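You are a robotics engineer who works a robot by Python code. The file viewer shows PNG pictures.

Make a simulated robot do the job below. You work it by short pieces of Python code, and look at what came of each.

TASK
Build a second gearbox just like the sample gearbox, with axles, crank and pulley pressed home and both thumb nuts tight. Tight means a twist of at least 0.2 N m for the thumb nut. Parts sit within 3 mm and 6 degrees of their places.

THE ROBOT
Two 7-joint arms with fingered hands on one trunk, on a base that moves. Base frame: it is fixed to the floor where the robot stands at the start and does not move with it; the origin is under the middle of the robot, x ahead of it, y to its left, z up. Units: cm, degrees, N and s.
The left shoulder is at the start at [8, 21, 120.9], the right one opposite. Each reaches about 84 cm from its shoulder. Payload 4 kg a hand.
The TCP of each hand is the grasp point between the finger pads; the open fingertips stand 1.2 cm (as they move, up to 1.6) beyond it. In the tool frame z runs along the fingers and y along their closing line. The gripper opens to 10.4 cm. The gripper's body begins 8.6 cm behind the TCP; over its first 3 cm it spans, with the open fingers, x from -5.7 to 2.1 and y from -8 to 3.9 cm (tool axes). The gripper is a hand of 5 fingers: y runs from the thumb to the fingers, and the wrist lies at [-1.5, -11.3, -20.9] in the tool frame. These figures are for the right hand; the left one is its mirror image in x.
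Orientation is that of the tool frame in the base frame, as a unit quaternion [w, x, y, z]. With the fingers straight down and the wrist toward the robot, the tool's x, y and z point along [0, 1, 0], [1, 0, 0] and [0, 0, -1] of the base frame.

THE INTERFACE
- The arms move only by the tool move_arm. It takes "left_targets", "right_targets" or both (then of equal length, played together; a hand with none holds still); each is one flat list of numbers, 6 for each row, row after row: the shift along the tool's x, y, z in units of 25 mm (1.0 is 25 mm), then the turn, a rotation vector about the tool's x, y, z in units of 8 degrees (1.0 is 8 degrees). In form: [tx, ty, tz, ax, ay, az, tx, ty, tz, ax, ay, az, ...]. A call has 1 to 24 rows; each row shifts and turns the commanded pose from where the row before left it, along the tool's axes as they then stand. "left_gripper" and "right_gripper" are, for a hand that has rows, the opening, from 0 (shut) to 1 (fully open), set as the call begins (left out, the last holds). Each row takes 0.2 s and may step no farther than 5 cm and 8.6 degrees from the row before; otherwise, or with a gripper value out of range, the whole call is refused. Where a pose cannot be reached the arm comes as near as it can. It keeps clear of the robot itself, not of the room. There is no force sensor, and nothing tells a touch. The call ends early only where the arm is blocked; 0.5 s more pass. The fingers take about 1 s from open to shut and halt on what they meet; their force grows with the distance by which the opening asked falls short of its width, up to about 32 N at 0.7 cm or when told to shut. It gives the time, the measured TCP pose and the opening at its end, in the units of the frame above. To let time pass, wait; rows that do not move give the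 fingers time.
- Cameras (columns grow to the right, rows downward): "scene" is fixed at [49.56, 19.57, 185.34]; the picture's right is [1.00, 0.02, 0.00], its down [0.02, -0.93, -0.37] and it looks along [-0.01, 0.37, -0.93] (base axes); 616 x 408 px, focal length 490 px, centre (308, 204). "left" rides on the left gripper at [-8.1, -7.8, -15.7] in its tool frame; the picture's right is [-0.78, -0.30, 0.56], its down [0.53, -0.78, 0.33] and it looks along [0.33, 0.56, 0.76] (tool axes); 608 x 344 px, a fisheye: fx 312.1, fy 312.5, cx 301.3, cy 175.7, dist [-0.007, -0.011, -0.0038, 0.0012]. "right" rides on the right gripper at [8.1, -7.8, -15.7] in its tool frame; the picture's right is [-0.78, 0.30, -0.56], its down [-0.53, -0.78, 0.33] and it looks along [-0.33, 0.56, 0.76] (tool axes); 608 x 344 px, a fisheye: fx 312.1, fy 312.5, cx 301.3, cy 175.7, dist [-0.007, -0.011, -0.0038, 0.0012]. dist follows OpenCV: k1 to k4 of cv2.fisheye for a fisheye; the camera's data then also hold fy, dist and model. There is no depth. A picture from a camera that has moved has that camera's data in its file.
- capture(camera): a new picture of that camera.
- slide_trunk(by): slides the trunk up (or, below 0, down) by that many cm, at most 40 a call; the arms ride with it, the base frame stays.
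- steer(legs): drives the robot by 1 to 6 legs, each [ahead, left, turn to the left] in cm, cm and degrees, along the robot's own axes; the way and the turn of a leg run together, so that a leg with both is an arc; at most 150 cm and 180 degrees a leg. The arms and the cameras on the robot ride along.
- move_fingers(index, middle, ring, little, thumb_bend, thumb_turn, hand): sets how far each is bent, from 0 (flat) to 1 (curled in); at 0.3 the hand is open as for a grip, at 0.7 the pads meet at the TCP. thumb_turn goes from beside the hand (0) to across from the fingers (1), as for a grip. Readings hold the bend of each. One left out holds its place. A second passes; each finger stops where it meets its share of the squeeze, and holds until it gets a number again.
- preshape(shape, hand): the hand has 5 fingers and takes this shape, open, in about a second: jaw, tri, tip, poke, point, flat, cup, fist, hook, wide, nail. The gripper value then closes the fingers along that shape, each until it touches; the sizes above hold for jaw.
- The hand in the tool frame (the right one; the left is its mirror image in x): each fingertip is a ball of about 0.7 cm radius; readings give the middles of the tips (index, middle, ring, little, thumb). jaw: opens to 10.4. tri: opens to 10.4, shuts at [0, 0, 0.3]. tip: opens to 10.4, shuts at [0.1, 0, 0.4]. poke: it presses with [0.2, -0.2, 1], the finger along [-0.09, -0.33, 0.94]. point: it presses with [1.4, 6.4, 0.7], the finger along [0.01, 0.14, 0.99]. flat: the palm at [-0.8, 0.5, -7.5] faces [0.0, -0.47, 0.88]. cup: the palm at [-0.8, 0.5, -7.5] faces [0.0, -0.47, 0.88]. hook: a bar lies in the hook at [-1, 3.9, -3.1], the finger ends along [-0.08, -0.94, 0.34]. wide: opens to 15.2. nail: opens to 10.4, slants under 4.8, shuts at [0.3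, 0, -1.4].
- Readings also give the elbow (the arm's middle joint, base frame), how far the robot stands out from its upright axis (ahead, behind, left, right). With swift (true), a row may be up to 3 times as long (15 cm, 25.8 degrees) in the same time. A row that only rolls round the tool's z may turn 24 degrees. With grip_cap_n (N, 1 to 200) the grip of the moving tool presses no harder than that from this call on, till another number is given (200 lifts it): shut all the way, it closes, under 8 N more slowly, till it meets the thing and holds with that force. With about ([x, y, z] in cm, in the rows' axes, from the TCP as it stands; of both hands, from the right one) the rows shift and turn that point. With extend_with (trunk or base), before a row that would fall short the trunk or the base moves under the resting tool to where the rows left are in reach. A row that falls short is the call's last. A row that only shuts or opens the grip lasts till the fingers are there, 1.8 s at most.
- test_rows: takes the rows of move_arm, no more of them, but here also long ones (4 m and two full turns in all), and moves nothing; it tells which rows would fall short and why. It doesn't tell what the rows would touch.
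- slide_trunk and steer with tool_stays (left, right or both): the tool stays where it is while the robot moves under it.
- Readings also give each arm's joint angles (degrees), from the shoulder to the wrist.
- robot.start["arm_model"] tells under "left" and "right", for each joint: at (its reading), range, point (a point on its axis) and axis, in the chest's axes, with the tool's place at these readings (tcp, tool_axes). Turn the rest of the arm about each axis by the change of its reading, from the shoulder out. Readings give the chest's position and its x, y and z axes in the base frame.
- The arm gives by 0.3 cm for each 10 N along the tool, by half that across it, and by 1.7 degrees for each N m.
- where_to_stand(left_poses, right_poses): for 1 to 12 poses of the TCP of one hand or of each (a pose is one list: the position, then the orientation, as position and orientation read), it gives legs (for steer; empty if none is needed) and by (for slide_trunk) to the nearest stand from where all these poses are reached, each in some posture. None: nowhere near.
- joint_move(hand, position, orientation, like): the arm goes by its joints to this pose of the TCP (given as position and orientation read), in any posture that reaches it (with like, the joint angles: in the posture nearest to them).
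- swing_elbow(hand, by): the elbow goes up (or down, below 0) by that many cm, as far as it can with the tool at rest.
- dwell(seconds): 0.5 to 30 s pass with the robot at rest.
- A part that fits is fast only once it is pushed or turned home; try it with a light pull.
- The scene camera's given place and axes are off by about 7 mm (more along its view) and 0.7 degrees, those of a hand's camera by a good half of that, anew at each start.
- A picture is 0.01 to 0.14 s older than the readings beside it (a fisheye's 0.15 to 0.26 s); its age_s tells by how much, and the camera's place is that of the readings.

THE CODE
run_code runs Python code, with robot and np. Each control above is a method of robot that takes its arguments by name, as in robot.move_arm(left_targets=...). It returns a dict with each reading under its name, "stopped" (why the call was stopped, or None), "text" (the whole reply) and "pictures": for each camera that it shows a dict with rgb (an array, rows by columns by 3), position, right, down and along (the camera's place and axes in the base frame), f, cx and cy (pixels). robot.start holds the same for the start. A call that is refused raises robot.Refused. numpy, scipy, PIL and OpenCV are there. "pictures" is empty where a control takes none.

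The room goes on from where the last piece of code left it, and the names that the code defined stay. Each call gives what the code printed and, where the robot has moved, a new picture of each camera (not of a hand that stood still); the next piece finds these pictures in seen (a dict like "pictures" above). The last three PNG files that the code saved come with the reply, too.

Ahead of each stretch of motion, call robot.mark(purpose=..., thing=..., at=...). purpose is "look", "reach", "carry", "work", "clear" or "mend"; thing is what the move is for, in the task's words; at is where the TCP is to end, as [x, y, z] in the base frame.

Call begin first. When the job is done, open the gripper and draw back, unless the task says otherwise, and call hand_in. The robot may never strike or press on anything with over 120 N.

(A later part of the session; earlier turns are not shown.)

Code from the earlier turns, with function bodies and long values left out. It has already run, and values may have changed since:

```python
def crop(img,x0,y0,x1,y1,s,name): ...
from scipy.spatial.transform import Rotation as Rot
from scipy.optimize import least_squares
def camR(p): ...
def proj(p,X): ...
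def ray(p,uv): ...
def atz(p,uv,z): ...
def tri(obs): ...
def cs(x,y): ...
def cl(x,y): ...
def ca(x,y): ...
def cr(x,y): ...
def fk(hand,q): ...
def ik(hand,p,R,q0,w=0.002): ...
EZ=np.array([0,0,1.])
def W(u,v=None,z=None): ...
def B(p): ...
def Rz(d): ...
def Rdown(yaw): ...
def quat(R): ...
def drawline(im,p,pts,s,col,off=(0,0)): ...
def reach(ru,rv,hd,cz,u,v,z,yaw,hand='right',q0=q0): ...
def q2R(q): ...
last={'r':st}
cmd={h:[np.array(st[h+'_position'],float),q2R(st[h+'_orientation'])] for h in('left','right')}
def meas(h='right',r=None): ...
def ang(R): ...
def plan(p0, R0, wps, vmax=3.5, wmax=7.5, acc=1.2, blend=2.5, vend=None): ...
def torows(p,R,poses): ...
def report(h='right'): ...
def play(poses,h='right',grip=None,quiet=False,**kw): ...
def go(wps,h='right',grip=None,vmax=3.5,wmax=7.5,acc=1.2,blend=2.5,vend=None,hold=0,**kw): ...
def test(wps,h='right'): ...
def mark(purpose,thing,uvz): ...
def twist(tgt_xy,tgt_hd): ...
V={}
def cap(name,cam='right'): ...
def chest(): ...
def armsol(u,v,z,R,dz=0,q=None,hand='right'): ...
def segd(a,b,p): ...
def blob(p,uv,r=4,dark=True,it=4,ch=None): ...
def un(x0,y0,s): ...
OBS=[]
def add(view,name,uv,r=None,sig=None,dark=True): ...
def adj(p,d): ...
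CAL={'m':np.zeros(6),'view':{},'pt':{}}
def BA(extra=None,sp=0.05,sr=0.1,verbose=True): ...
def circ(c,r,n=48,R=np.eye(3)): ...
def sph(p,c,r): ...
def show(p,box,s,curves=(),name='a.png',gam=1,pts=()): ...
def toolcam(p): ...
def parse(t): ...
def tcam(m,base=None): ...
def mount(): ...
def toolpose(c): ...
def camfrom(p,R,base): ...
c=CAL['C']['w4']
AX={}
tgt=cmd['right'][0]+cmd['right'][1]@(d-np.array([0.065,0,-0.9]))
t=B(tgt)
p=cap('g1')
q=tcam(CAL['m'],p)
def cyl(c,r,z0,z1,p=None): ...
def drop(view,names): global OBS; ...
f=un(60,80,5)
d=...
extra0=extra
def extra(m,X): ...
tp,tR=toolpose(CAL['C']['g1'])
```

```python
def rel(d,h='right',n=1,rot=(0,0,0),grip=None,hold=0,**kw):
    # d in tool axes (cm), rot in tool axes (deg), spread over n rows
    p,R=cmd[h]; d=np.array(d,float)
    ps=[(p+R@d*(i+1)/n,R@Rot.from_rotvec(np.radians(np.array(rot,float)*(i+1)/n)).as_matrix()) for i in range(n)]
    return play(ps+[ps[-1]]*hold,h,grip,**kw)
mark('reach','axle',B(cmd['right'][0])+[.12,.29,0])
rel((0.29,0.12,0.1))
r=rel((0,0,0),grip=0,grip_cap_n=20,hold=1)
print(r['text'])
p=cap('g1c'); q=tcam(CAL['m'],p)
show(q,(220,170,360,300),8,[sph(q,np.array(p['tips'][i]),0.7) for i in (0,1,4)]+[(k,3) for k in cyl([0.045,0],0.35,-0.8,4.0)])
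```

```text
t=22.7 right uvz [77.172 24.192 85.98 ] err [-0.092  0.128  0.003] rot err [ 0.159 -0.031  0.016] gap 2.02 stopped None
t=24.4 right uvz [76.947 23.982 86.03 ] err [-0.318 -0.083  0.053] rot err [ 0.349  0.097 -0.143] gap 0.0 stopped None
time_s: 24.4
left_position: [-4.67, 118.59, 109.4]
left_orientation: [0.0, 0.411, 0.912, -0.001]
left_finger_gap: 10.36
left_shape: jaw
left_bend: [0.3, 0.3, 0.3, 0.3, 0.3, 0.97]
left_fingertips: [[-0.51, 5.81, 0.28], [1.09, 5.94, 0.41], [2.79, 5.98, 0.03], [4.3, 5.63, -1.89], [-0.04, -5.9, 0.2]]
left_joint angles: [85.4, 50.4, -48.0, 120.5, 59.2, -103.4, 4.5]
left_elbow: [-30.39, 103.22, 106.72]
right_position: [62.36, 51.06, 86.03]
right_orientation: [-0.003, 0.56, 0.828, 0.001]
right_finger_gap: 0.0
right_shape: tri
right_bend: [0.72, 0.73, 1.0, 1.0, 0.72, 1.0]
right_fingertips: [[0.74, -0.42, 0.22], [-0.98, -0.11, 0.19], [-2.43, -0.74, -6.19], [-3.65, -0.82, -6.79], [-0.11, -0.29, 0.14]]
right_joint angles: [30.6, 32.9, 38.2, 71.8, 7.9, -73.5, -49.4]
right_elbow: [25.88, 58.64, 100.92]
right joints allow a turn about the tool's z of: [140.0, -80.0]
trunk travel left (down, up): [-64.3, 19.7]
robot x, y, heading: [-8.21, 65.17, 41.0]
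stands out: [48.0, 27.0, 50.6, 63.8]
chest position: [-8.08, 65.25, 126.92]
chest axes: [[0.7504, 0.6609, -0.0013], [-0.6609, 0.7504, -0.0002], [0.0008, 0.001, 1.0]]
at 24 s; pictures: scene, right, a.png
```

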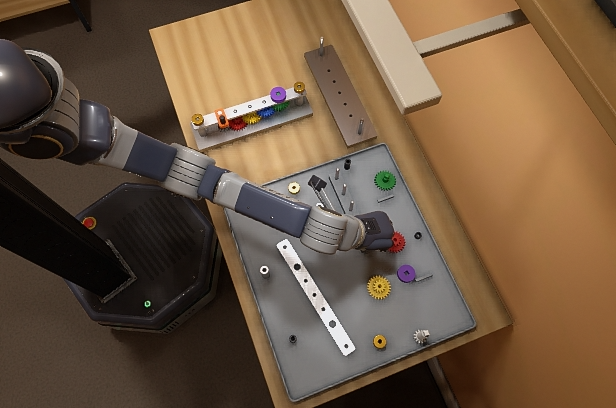

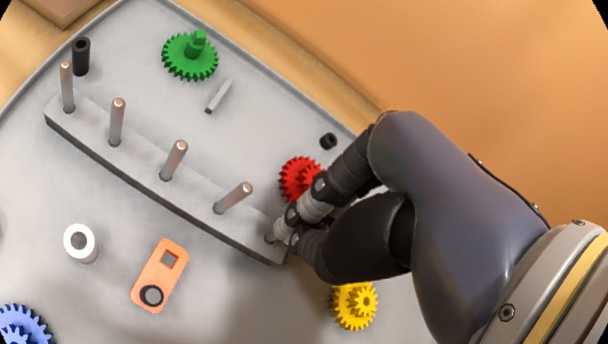

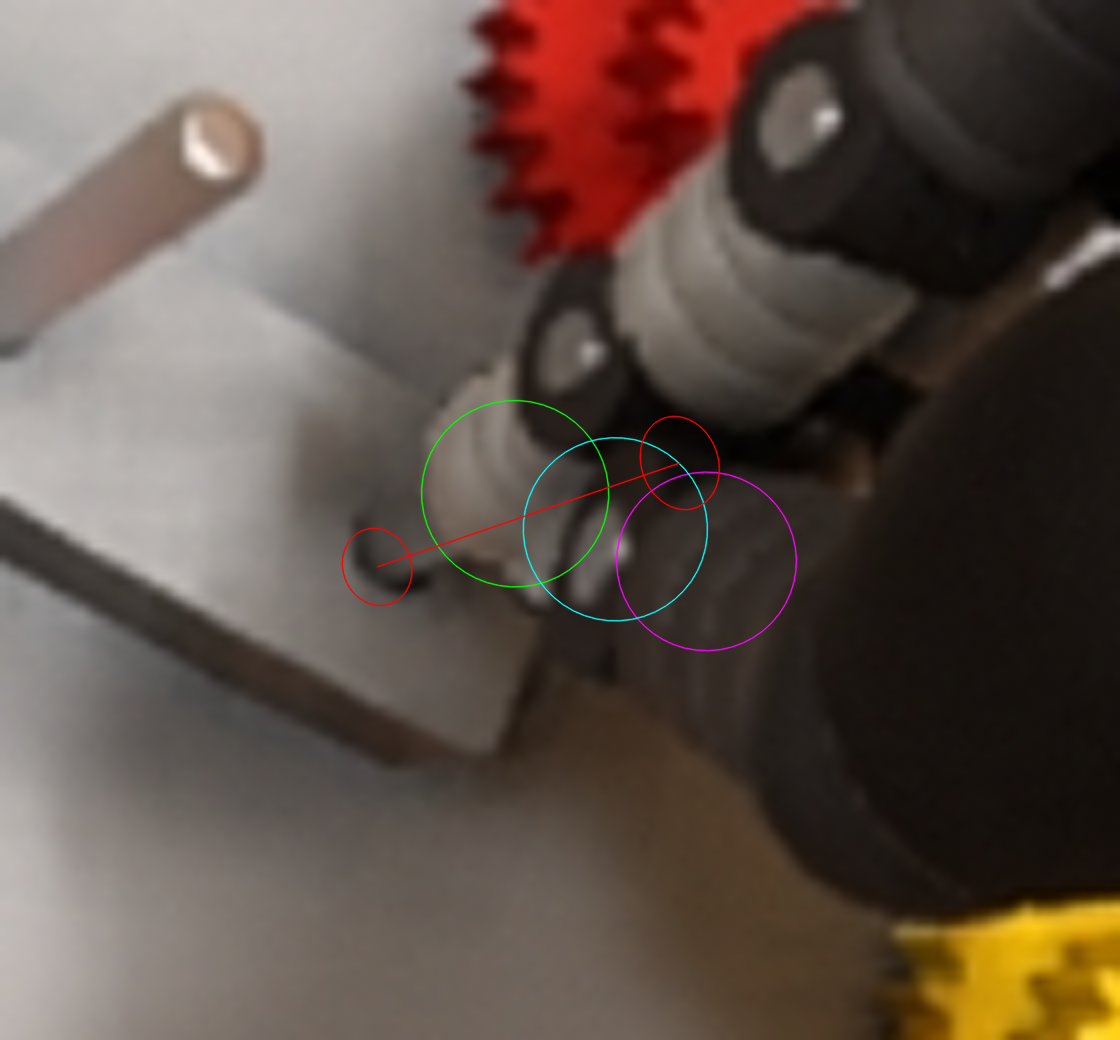

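```python
mark('mend','axle',B(cmd['right'][0]))
r=rel((0,0,0),grip=0.25,hold=1)
print(r['right_fingertips'])
p=cap('g1o')
r=robot.preshape(shape='tip',hand='right'); last['r']=r
print(r['right_fingertips'],r['right_bend'])
r=rel((0,0,0),grip=0.17,hold=1)
print(r['right_fingertips'],r['right_bend'])
p=cap('g1t'); q=tcam(CAL['m'],p)
show(q,(220,170,360,300),8,[sph(q,np.array(p['tips'][i]),0.7) for i in (0,4)]+[(k,3) for k in cyl([0.1,0],0.35,-0.8,4.0)])
```

```text
t=25.8 right uvz [77.155 24.07  85.96 ] err [-0.11   0.005 -0.017] rot err [ 0.318 -0.062  0.016] gap 2.5 stopped None
[[0.92, 2.02, 0.36], [-0.77, 2.06, 0.37], [-2.46, -0.72, -5.48], [-3.59, -0.78, -6.18], [0.0, -2.1, 0.28]]
[[-0.04, 5.78, 0.18], [-0.82, -0.5, -4.37], [-2.46, -0.72, -5.48], [-3.59, -0.78, -6.18], [0.06, -5.91, 0.24]] [0.31, 0.91, 0.95, 0.96, 0.33, 0.98]
t=28.7 right uvz [77.142 24.064 85.96 ] err [-0.123 -0.    -0.017] rot err [ 0.318 -0.062  0.016] gap 1.62 stopped None
[[-0.02, 1.57, 0.39], [-0.86, -0.4, -4.7], [-2.46, -0.72, -5.48], [-3.59, -0.78, -6.18], [-0.02, -1.73, 0.39]] [0.62, 0.93, 0.95, 0.96, 0.63, 1.0]
at 29 s; pictures: scene, right, a.png
```

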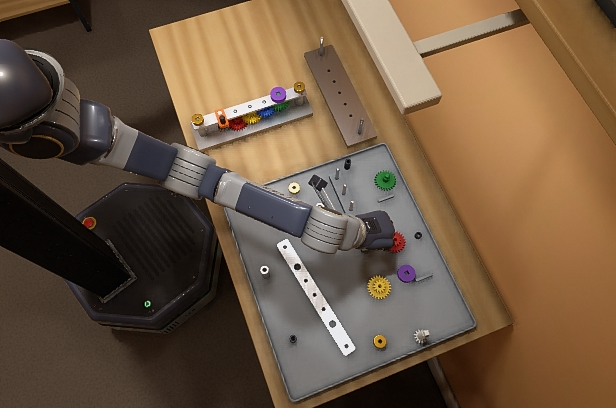

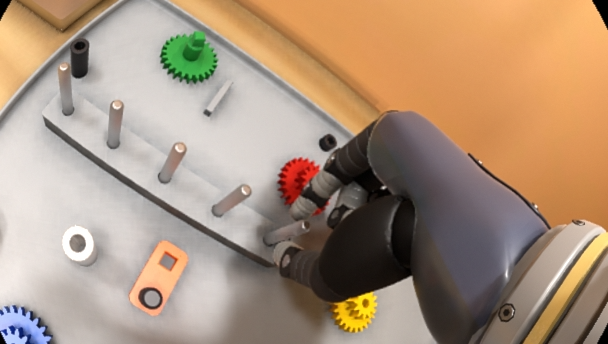

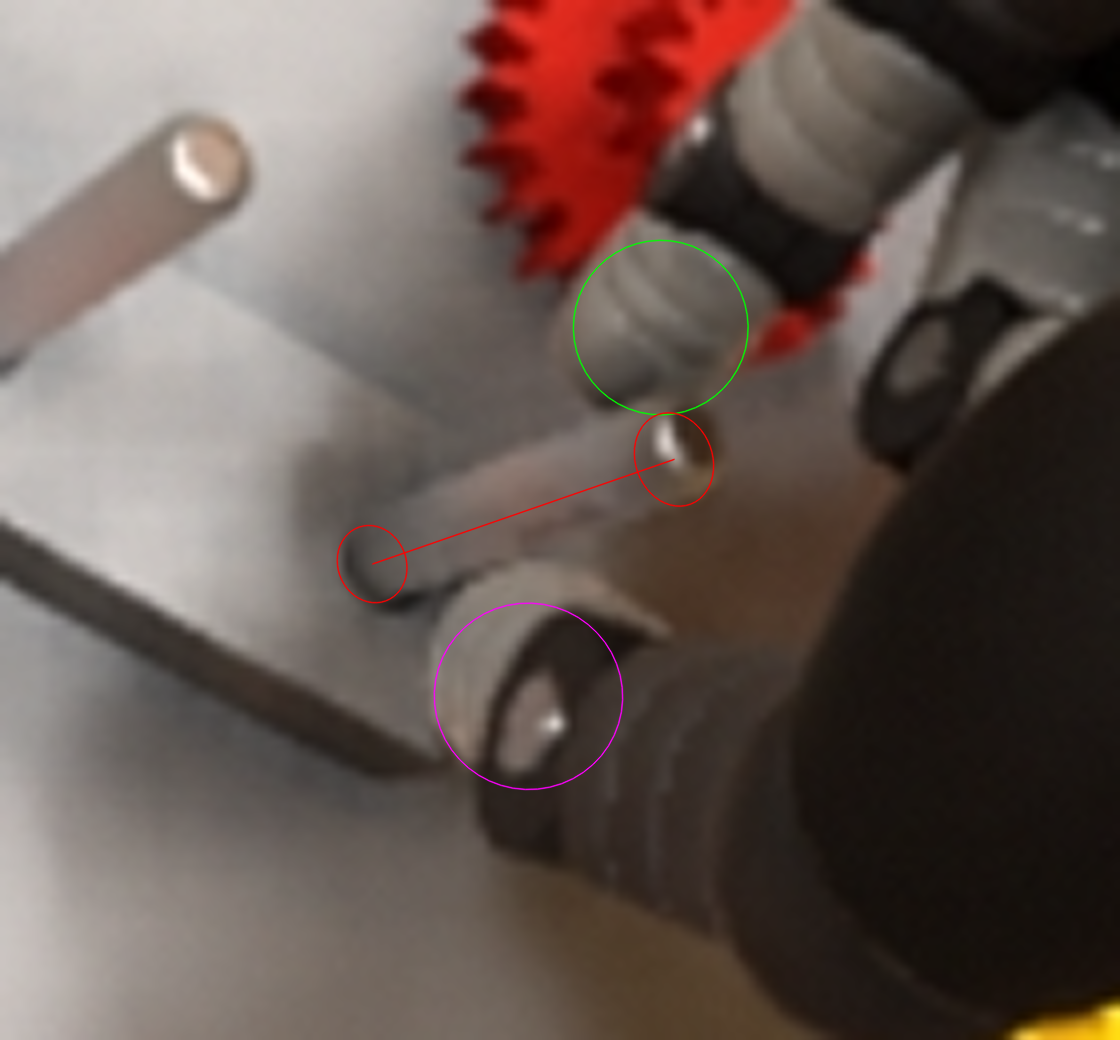

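```python
mark('reach','axle',B(cmd['right'][0]))
r=rel((0,0,0),grip=0,grip_cap_n=15)
print(r['right_fingertips'],r['right_bend'])
p=cap('g1p'); q=tcam(CAL['m'],p)
show(q,(220,170,360,300),8,[sph(q,np.array(p['tips'][i]),0.7) for i in (0,4)]+[(k,3) for k in cyl([0.1,0],0.35,-0.8,4.0)])
```

```text
t=30.1 right uvz [77.181 24.081 85.96 ] err [-0.084  0.016 -0.017] rot err [ 0.318 -0.062  0.016] gap 0.28 stopped None
[[0.21, 0.57, 0.38], [-0.91, -0.4, -5.23], [-2.45, -0.68, -5.99], [-3.55, -0.81, -6.61], [-0.15, -1.16, 0.22]] [0.69, 0.96, 0.98, 0.99, 0.67, 1.0]
at 30 s; pictures: scene, right, a.png
```

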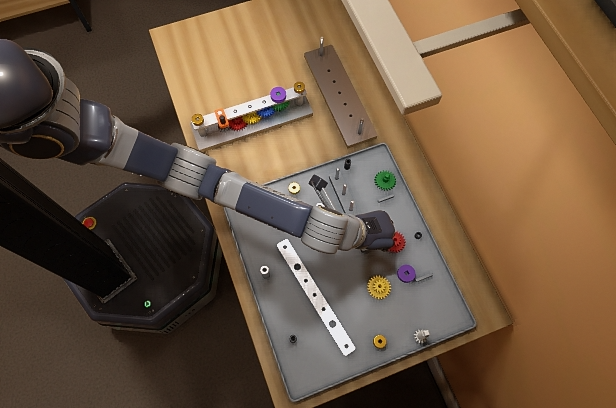

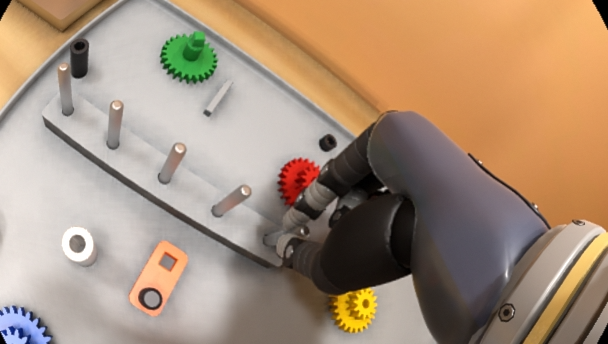

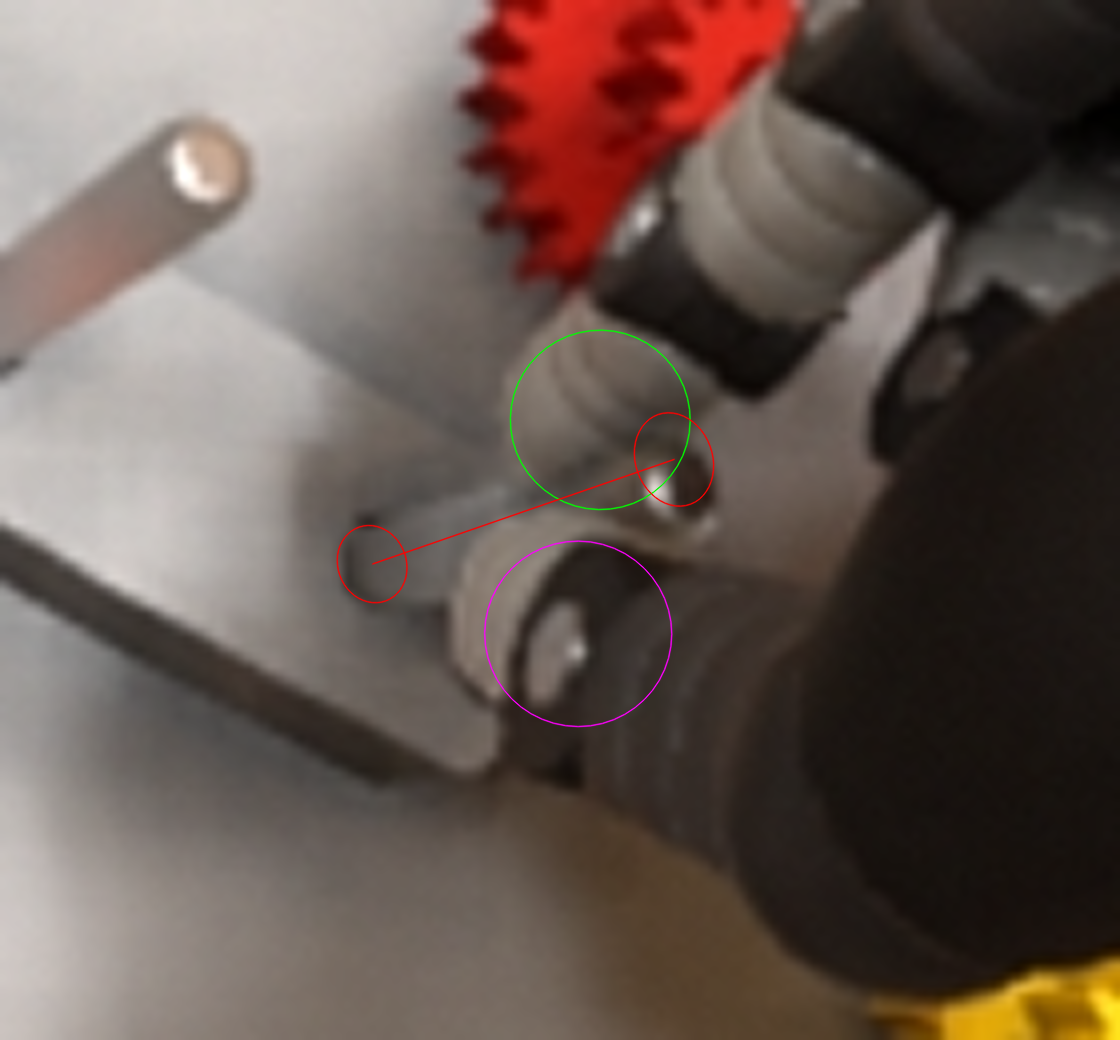

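```python
t=B(cmd['right'][0]); mark('carry','axle',t+[0,0,5])
r=go([(t[0],t[1],t[2]+5)],vmax=1.5,acc=0.5)
print(r['right_fingertips'],r['right_bend'])
p=cap('g1l'); q=tcam(CAL['m'],p)
show(q,(220,170,360,300),8,[(k,3) for k in cyl([0.0,-0.2],0.33,-0.8,5.3)])
```

```text
t=31.6 right uvz [77.232 23.834 90.91 ] err [-0.032 -0.231 -0.067] rot err [ 0.159 -0.031  0.016] gap 0.24 stopped None
[[0.13, 0.62, 0.47], [-0.9, -0.15, -5.79], [-2.46, -0.49, -6.59], [-3.58, -0.61, -6.94], [0.13, -1.11, 0.32]] [0.68, 1.0, 1.0, 1.0, 0.67, 1.0]
at 32 s; pictures: scene, right, a.png
```

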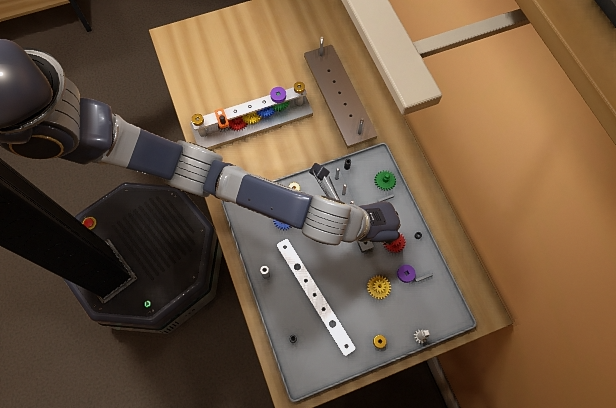

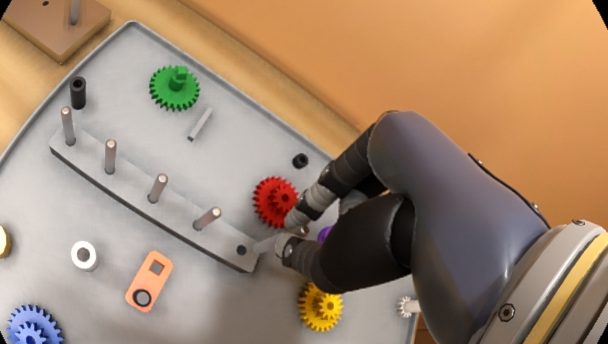

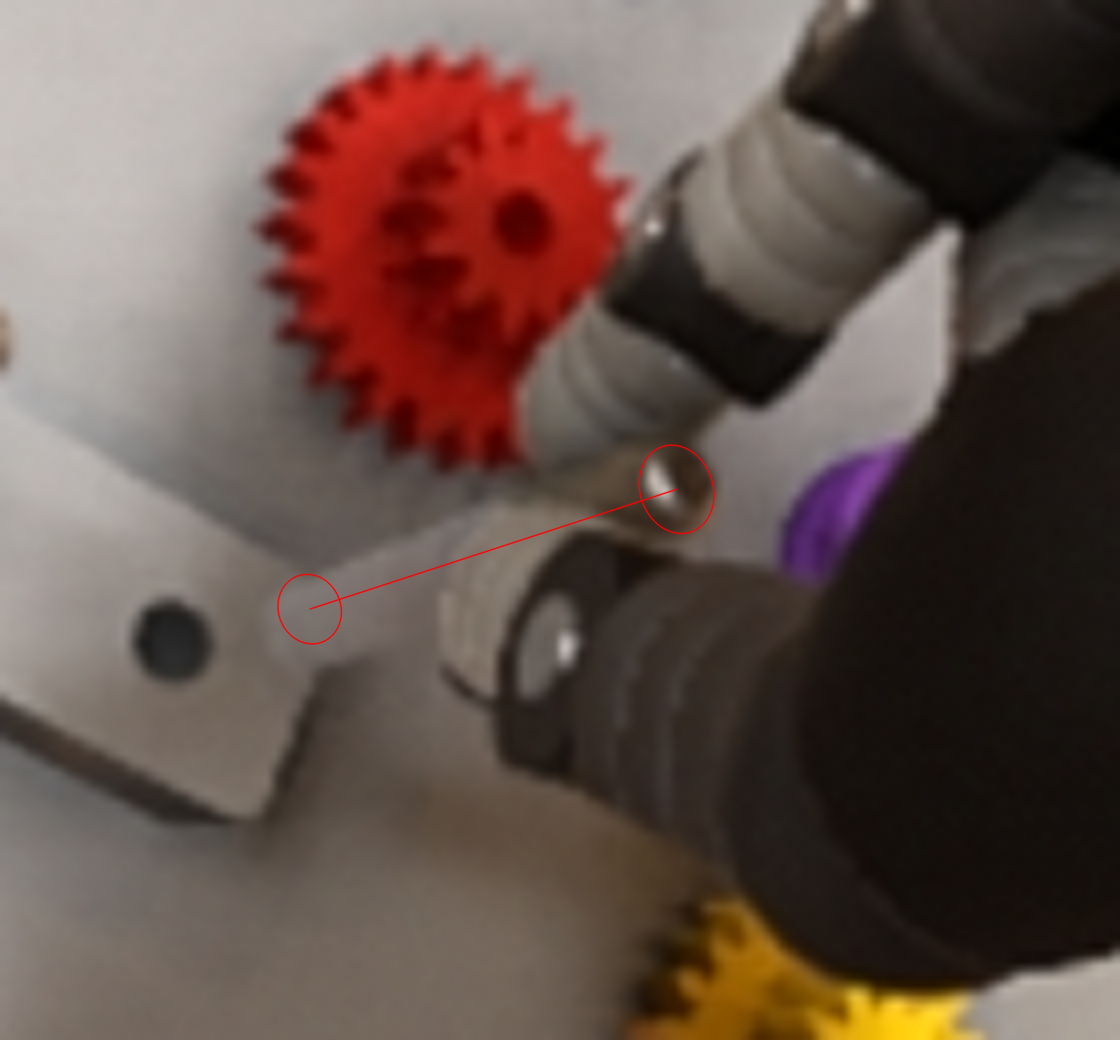

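```python
h=B(CAL['pt']['h4']); mark('carry','axle',(h[0]+.3,h[1],88.8))
r=go([(78,26,95),(83,50,95.5),(h[0]+.3,h[1],93.5),(h[0]+.3,h[1],88.8)],blend=3)
print(B(r['right_elbow']),r['right_fingertips'])
p=cap('i1'); q=tcam(CAL['m'],p)
show(q,(210,190,330,300),9,name='a.png')
show(q,(0,60,330,344),3.8,name='b.png')
s=cap('s','scene'); show(s,(310,60,390,150),10,name='c.png')
```

```text
t=35.0 right uvz [87.192 55.347 88.83 ] err [-0.013 -0.071  0.03 ] rot err [ 0.159 -0.031  0.016] gap 0.19 stopped None
[ 46.519  53.769 102.22 ] [[0.11, 0.69, 0.42], [-0.9, -0.15, -5.79], [-2.41, -0.41, -6.45], [-3.68, -0.54, -7.05], [0.01, -1.09, 0.25]]
at 35 s; pictures: scene, right, a.png, b.png, c.png
```

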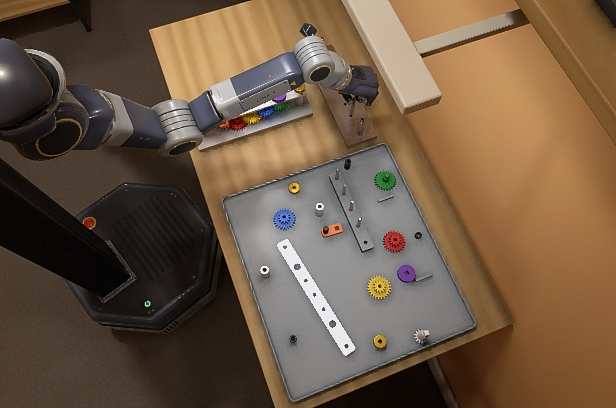

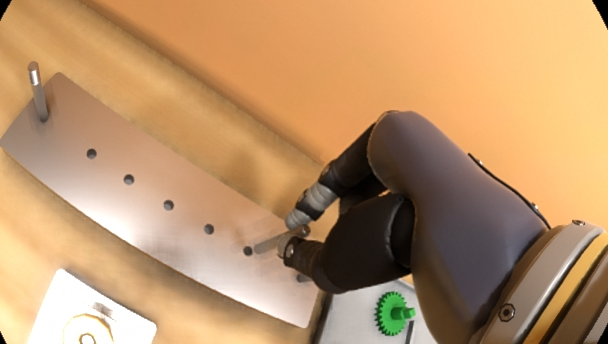

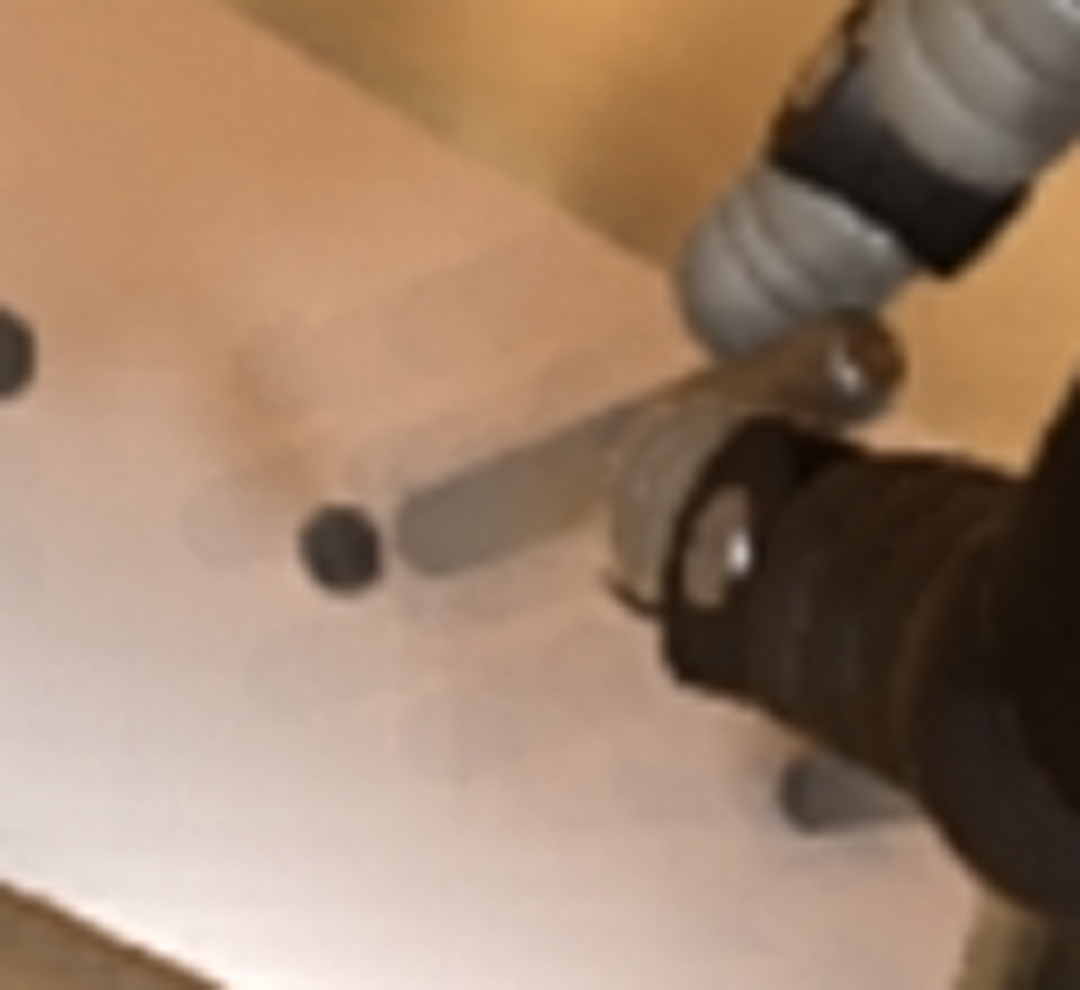

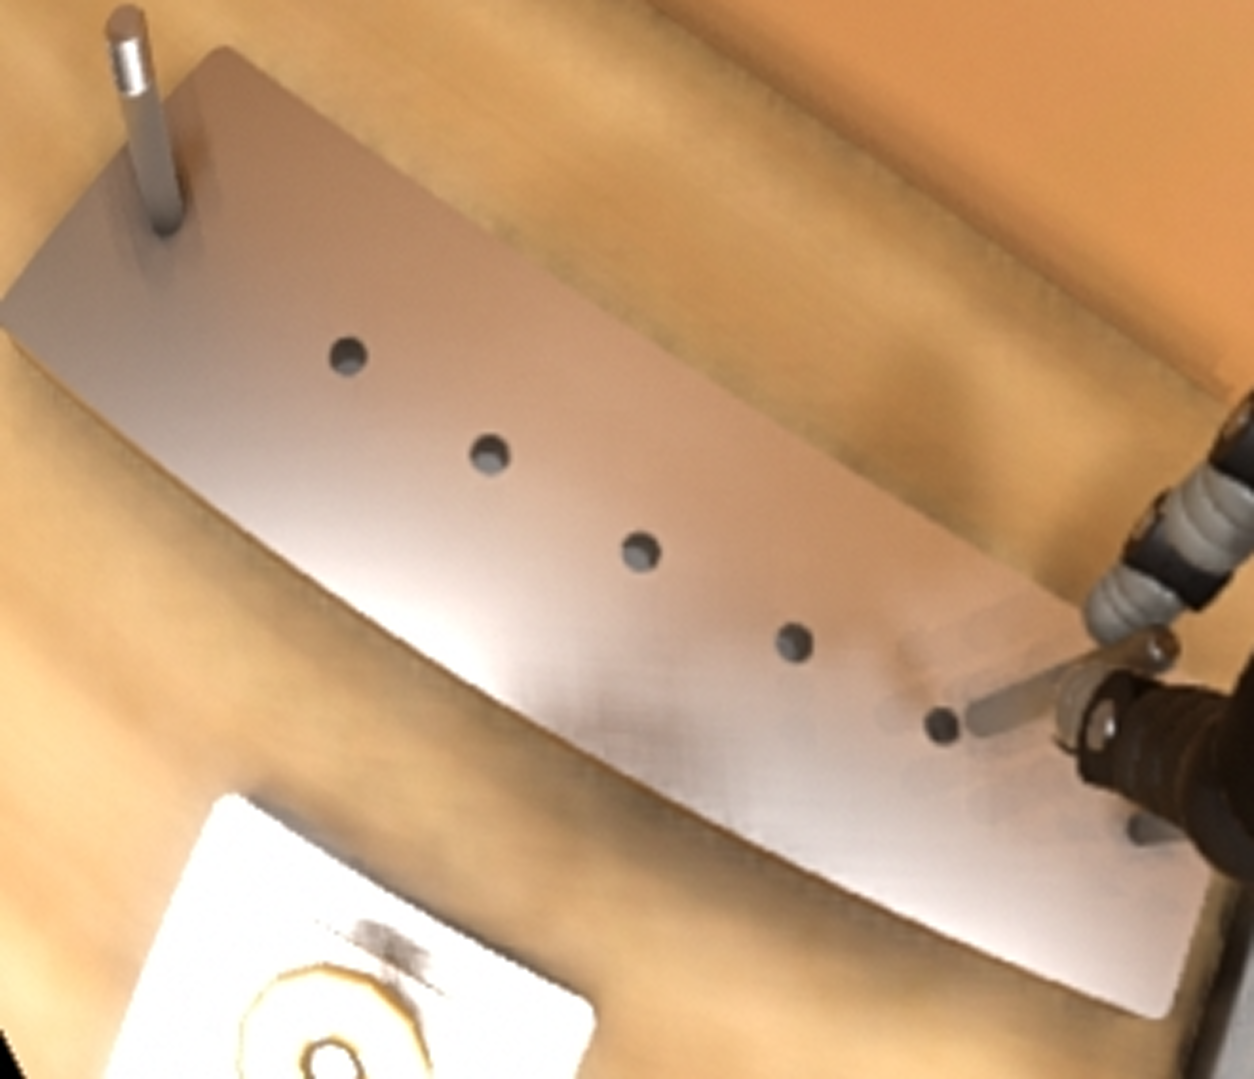

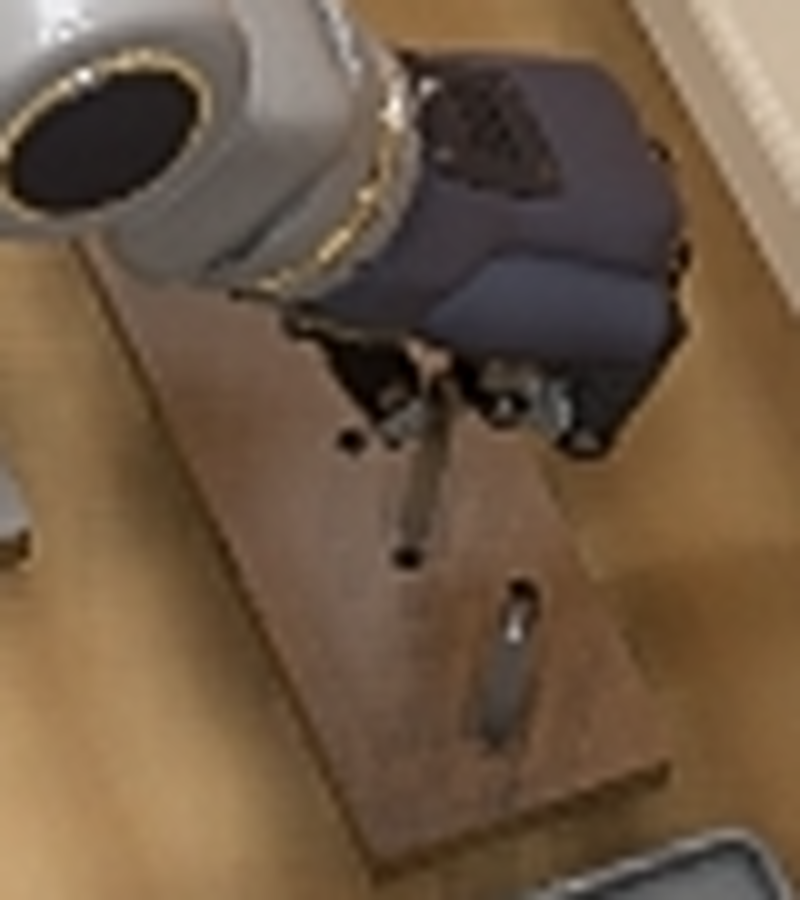

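```python
from scipy.ndimage import map_coordinates, gaussian_filter
def samp(p,uv):
    if '_f' not in p: p['_f']=p['rgb'].astype(float)
    return np.stack([map_coordinates(p['_f'][:,:,k],[uv[...,1],uv[...,0]],order=1,mode='nearest') for k in range(3)],-1)
def edges(p,uv,nrm,rng=2.5,sign=0):
    ts=np.arange(-rng,rng+.01,.1); pts=uv[:,None,:]+ts[None,:,None]*nrm[:,None,:]
    tg=np.stack([-nrm[:,1],nrm[:,0]],1)[:,None,:]; dn=nrm[:,None,:]
    g=sum(samp(p,pts+.7*dn+k*tg)-samp(p,pts-.7*dn+k*tg) for k in(-.6,0,.6))/3
    m=np.linalg.norm(g,axis=2)
    if sign: m=m*(sign*g.sum(2)>0)
    k=(m*np.exp(-.5*(ts/rng/1.2)**2)).argmax(1); out=[]
    for i in range(len(uv)):
        w=np.clip(m[i]-.6*m[i,k[i]],0,None)*(np.abs(ts-ts[k[i]])<1.1); out.append((w*ts).sum()/(w.sum()+1e-9))
    return uv+np.array(out)[:,None]*nrm, m[np.arange(len(uv)),k]
def fitmodel(p,model,x0,rngs=(3,2,1.3),sign=0,prior=None,minm=6,mask=None):
    # model(x)-> (points, points displaced outward), 3D
    x=np.array(x0,float)
    for rg in rngs:
        a,b=model(x); uv=proj(p,a); n=proj(p,b)-uv; n/=np.linalg.norm(n,axis=1)[:,None]+1e-12
        e,m=edges(p,uv,n,rg,sign); ok=m>minm
        if mask is not None: ok&=mask(uv)
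        def f(x):
            r=(((proj(p,model(x)[0])-e)*n).sum(1))[ok]
            return r if prior is None else np.r_[r,prior(x)]
        s=least_squares(f,x,loss='cauchy',f_scale=.4); x=s.x
    return x,e[ok],np.median(np.abs(s.fun))
def arc(c,r,a0=0,a1=360,n=36,R=np.eye(3)):
    a=np.radians(np.linspace(a0,a1,n,endpoint=(a1-a0<360))); d=np.stack([np.cos(a),np.sin(a),0*a],1)@R.T
    return np.array(c)+r*d,np.array(c)+(r+.01)*d
def fitcirc(p,c,r,a0=0,a1=360,sign=0,rngs=(3,2,1.3),fixr=False,mask=None):
    x,e,res=fitmodel(p,lambda x:arc([x[0],x[1],c[2]],x[2],a0,a1),[c[0],c[1],r],rngs,sign,prior=(lambda x:[(x[2]-r)/(.002 if fixr else .2)]),mask=mask)
    return np.array([x[0],x[1],c[2]]),x[2],e,res
def sides(p,A,Bp,r,t0=0,t1=1,n=12,which=(1,-1)):
    ax=(Bp-A)/np.linalg.norm(Bp-A); v=p['position']-A; v-=ax*(v@ax); D=np.linalg.norm(v); v/=D; e=np.cross(ax,v)
    ts=np.linspace(t0,t1,n)[:,None]; P=[];Q=[]
    for s in which:
        d=s*e*np.sqrt(1-r*r/D/D)+v*r/D
        P.append(A+(Bp-A)*ts+r*d); Q.append(A+(Bp-A)*ts+(r+.01)*d)
    return np.vstack(P),np.vstack(Q)
def cat(*ms): return np.vstack([m[0] for m in ms]),np.vstack([m[1] for m in ms])
def nomcam(p):
    return adj(p,CAL['m'])
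def addholes(name,idx,c=None):
    c=c or nomcam(V[name])
    for i in idx:
        X,r,e,res=fitcirc(c,CAL['pt']['h%d'%i],0.38,sign=1,rngs=(4,2.5,1.5))
        drop(name,['h%d'%i]); add(name,'h%d'%i,proj(c,X)[0],sig=.12); print(name,i,'r %.3f res %.2f'%(r,res),B(X-CAL['pt']['h%d'%i])[:2])
for n in ('w1','w2','w3'): addholes(n,range(5),CAL['C'][n])
addholes('w4',(2,3,4),CAL['C']['w4'])
addholes('i1',range(5))
f=un(0,60,3.8); add('i1','studA',f(127,22),sig=.6); add('i1','snut',f(332,1066),sig=.7); add('i1','grn',(412,313),sig=.8)
BA(extra,sp=0.1,sr=0.2)
q=tcam(CAL['m'],V['i1'])
AZ=np.degrees(np.arctan2(-7.8,8.2))  # direction toward the camera in tool xy
def axmodel(q,zt=-0.65,zb=5.25):
    def m(x):
        A=np.array([x[0],x[1],zt]);Bp=np.array([x[2],x[3],zb])
        return cat(arc(A,x[4],AZ+180-80,AZ+180+90,14),arc(Bp,x[4],AZ-85,AZ+85,16),sides(q,A,Bp,x[4],.62,.97,8))
    return m
x,e,res=fitmodel(q,axmodel(q),[0,-.2,0,-.3,.38]); print(x,res)
show(q,(210,190,330,300),9,[axmodel(q)(x)[0][:14],axmodel(q)(x)[0][14:30]],pts=e)
tp,tR=toolpose(CAL['C']['i1']); print(B(tp),B(ang(tR@Rdown(0).T)),'hole in tool',tR.T@(CAL['pt']['h4']-tp))
```

```text
w1 0 r 0.352 res 0.08 [-0.009 -0.009]
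w1 1 r 0.352 res 0.07 [-0.005 -0.   ]
w1 2 r 0.322 res 0.05 [0.009 0.03 ]
w1 3 r 0.328 res 0.06 [0.011 0.028]
w1 4 r 0.337 res 0.06 [-0.012  0.028]
w2 0 r 0.345 res 0.02 [-0.012 -0.006]
w2 1 r 0.335 res 0.08 [-0.008  0.01 ]
w2 2 r 0.330 res 0.07 [ 0.002 -0.009]
w2 3 r 0.344 res 0.09 [-0.012 -0.007]
w2 4 r 0.351 res 0.05 [ 0.003 -0.006]
w3 0 r 0.382 res 0.07 [ 0.031 -0.013]
w3 1 r 0.369 res 0.05 [ 0.023 -0.02 ]
w3 2 r 0.373 res 0.09 [ 0.014 -0.023]
w3 3 r 0.381 res 0.06 [ 0.006 -0.016]
w3 4 r 0.385 res 0.06 [ 0.017 -0.021]
w4 2 r 0.357 res 0.07 [ 0.008 -0.   ]
w4 3 r 0.370 res 0.04 [-0.002  0.001]
w4 4 r 0.365 res 0.07 [0.006 0.   ]
i1 0 r 0.398 res 0.05 [ 0.002 -0.153]
i1 1 r 0.404 res 0.08 [-0.008 -0.145]
i1 2 r 0.398 res 0.05 [-0.019 -0.125]
i1 3 r 0.398 res 0.05 [-0.005 -0.103]
i1 4 r 0.392 res 0.08 [-0.02  -0.066]
cost 38.9834951917995 mount [ 0.209  0.124  0.269 -0.397 -0.231 -0.073] sd [0.056 0.077 0.21  0.181 0.145 0.148]
g1 [ 0.11  -0.011 -0.088  0.13   0.017  0.108] rms 0.14 []
i1 [-0.022 -0.035 -0.072  0.072 -0.042 -0.04 ] rms 0.18 []
sc [-0.053  0.333 -1.108 -0.471  0.573 -0.016] rms 0.09 []
start_l [-0.033 -0.033 -0.016 -0.035 -0.018  0.137] rms 0.16 []
start_r [ 0.092  0.112  0.057 -0.051  0.053 -0.13 ] rms 0.12 []
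w1 [-0.004  0.015  0.058 -0.114  0.015 -0.078] rms 0.12 []
w2 [ 0.011  0.038  0.052 -0.254  0.156  0.387] rms 0.09 []
w3 [ 0.032  0.061  0.155 -0.01   0.001 -0.047] rms 0.22 []
w4 [-0.195 -0.115 -0.096  0.112 -0.337 -0.139] rms 0.24 []
[-0.093 -0.065 -0.052 -0.447  0.384] 0.08231297764401174
[87.267 55.397 88.973] [ 0.161 -0.008 -0.089] hole in tool [-0.046 -0.339  7.204]
at 35 s; pictures: a.png
```

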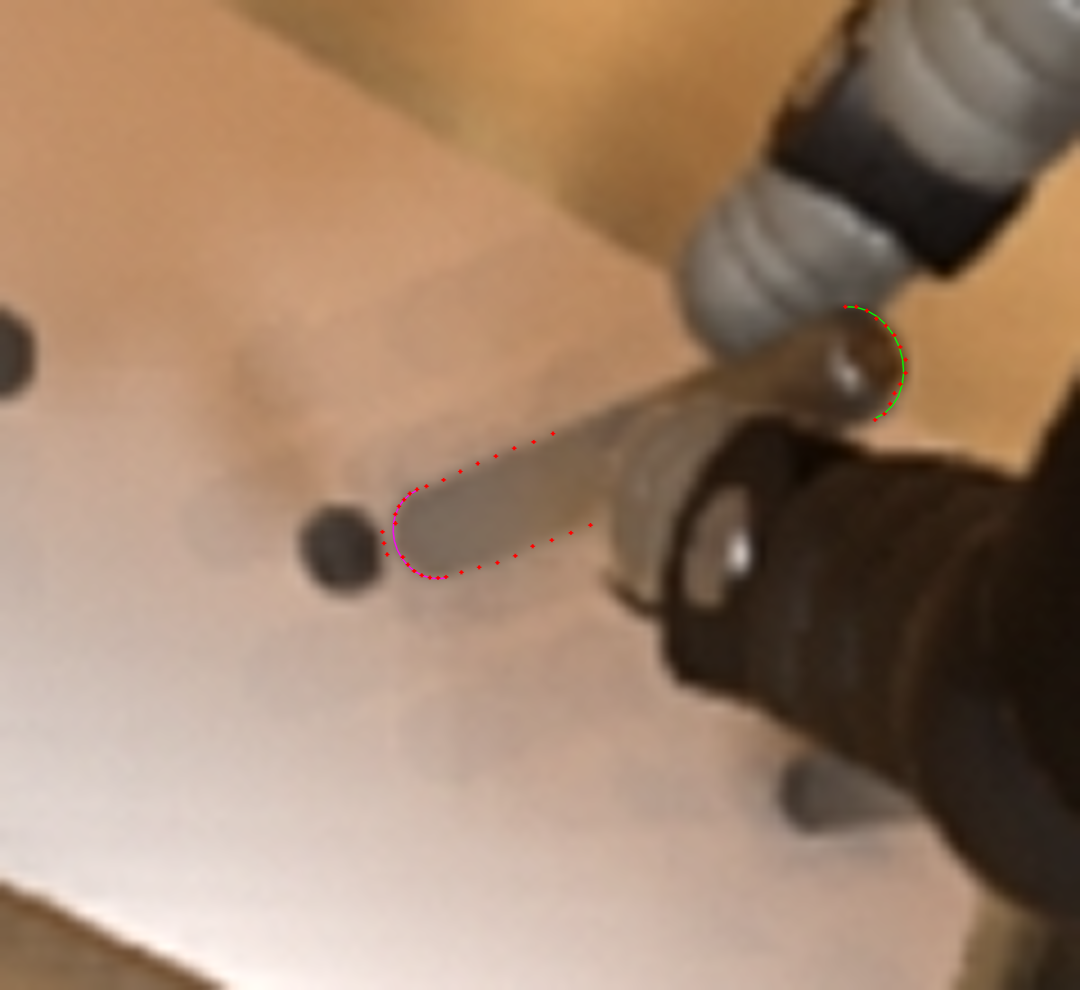

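```python
def scam(p): return adj(p,CAL['view']['sc'])
def fitmulti(items,x0,rngs=(2.5,1.8,1.2),prior=None,minm=5):
    # items: (cam, model, sign, weight)
    x=np.array(x0,float)
    for rg in rngs:
        D=[]
        for p,model,sign,w in items:
            a,b=model(x); uv=proj(p,a); n=proj(p,b)-uv; n/=np.linalg.norm(n,axis=1)[:,None]+1e-12
            e,m=edges(p,uv,n,rg*(0.6 if p.get('model')!='fisheye' else 1),sign); D.append((e,n,m>minm))
        def f(x):
            r=[w*(((proj(p,model(x)[0])-e)*n).sum(1))[ok] for (p,model,sign,w),(e,n,ok) in zip(items,D)]
            if prior is not None: r.append(prior(x))
            return np.concatenate(r)
        s=least_squares(f,x,loss='cauchy',f_scale=.4); x=s.x
    return x,[e[ok] for e,n,ok in D],np.median(np.abs(s.fun))
def azim(c,X): d=c['position']-X; return np.degrees(np.arctan2(d[1],d[0]))
def fitaxle(c,s,A0,B0,t0=.62,s0=.2,s1=.85):
    az=azim(c,B0)
    m1=lambda x: cat(arc(x[:3],x[6],az+180-80,az+180+90,14),arc(x[3:6],x[6],az-85,az+85,16),sides(c,x[:3],x[3:6],x[6],t0,.97,8))
    m2=lambda x: sides(s,x[:3],x[3:6],x[7],s0,s1,12)
    x,E,res=fitmulti([(c,m1,1,1),(s,m2,1,1)],np.r_[A0,B0,.385,.4],prior=lambda x:(x[[2,5]]-[A0[2],B0[2]])/1.0)
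    return x,E,res,m1,m2
c=CAL['C']['i1']; s=scam(V['s'])
x,E,res,m1,m2=fitaxle(c,s,tp+tR@[-.093,-.065,-.65],tp+tR@[-.052,-.447,5.25])
print(B(x[:3]),B(x[3:6]),x[6:],res,'len',np.linalg.norm(x[:3]-x[3:6]))
print('tool',tR.T@(x[:3]-tp),tR.T@(x[3:6]-tp),'hole',B(CAL['pt']['h4']))
show(s,(335,90,370,140),20,[circ(CAL['pt']['h4'],.4),circ(CAL['pt']['h3'],.4),circ(x[:3],.4),circ(x[3:6],.4)],pts=E[1])
```

```text
[87.18  55.326 89.655] [86.916 55.255 83.475] [0.389 0.361] 0.09735139261329058 len 6.186969709318067
tool [-0.069 -0.087 -0.683] [-0.159 -0.351  5.498] hole [86.929 55.372 81.768]
at 35 s; pictures: a.png
```

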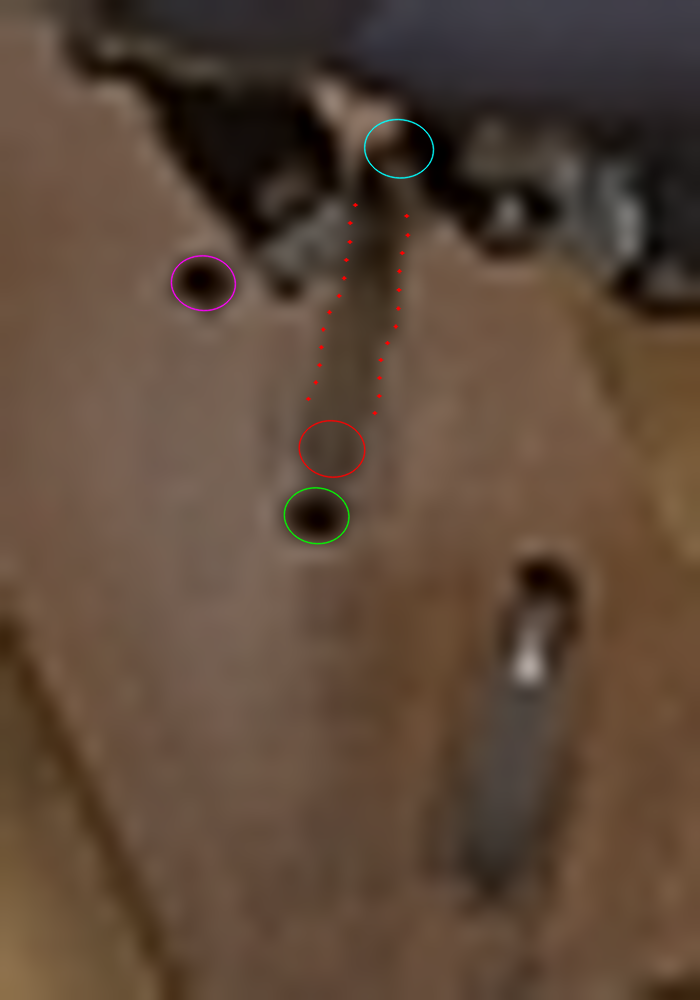

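```python
def rot_between(a,b):
    a=a/np.linalg.norm(a);b=b/np.linalg.norm(b);c=np.cross(a,b);s=np.linalg.norm(c)
    return np.eye(3) if s<1e-9 else Rot.from_rotvec(c/s*np.arctan2(s,a@b)).as_matrix()
def retarget(tp,tR,feat,tgt,dirn=None,yaw=0,h='right'):
    # feat, dirn in tool frame; returns new commanded pose that puts feat at tgt with dirn straight down
    Q=np.eye(3) if dirn is None else rot_between(tR@dirn,-EZ)
    R2=Rz(yaw)@Q@tR; p2=tgt-R2@feat
    cp,cR=cmd[h]; return cp+cR@tR.T@(p2-tp), cR@tR.T@R2
def goto(poses,h='right',vmax=1.5,wmax=4,acc=.5,grip=None,hold=0,blend=1.,vend=None,**kw):
    ps=plan(*cmd[h],poses,vmax,wmax,acc,blend,vend); return play(ps+[ps[-1]]*hold,h,grip,**kw)
def pnp(name,obs,sp=0.12,sr=0.22,show_=True):
    # obs: list of (X world, uv, sigma)
    c0=nomcam(V[name]); X=np.array([o[0] for o in obs]); uv=np.array([o[1] for o in obs]); sg=np.array([o[2] for o in obs])[:,None]
    s=least_squares(lambda d:np.r_[d/([sp]*3+[sr]*3),((proj(adj(c0,d),X)-uv)/sg).ravel()],np.zeros(6),loss='soft_l1',f_scale=2)
    c=adj(c0,s.x); CAL['C'][name]=c
    if show_: print('pnp',name,s.x,'rms %.2f'%np.sqrt(((proj(c,X)-uv)**2).mean()))
    return c
def holecam(name,idx):
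    c=nomcam(V[name])
    for it,rg in enumerate([(4.5,3,1.5),(2,1.3)]):
        obs=[]
        for i in idx:
            X,r,e,res=fitcirc(c,CAL['pt']['h%d'%i],0.395,sign=1,rngs=rg,fixr=True); obs.append((CAL['pt']['h%d'%i],proj(c,X)[0],.12))
        c=pnp(name,obs,show_=it==1)
    return c
top=np.array([-.08,-.075,-.68]); bot=np.array([-.105,-.40,5.38])
H4=CAL['pt']['h4']
pz=retarget(tp,tR,bot,H4+[0,0,.45],bot-top)
mark('carry','axle',B(pz[0])); goto([pz])
p=cap('i2'); c=holecam('i2',range(4)); tp,tR=toolpose(c)
q=tcam(CAL['m'],p); x,e,res=fitmodel(q,axmodel(q,-.68,5.38),[*top[:2],*bot[:2],.385],sign=0,rngs=(1.5,1.2)); print(x,res)
print('tip-hole',B(tp+tR@bot-H4),'dir',B(tR@(bot-top))/6.06*57.3)
show(c,(220,200,320,280),10,[circ(H4,.4),circ(tp+tR@bot,.385)])
s=scam(cap('s','scene')); show(s,(335,90,370,140),20,[circ(H4,.4),circ(tp+tR@bot,.385),circ(tp+tR@top,.385)],'b.png')
```

```text
t=36.1 right uvz [86.875 55.335 87.6  ] err [-0.104 -0.136  0.161] rot err [-0.023 -0.084 -0.152] gap 0.25 stopped None
pnp i2 [ 0.022 -0.032  0.055  0.024  0.068  0.041] rms 0.04
[-0.081 -0.12  -0.026 -0.264  0.393] 0.1634665765556676
tip-hole [-0.076 -0.122  0.394] dir [ -0.079  -0.133 -57.383]
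at 36 s; pictures: scene, right, a.png, b.png
```

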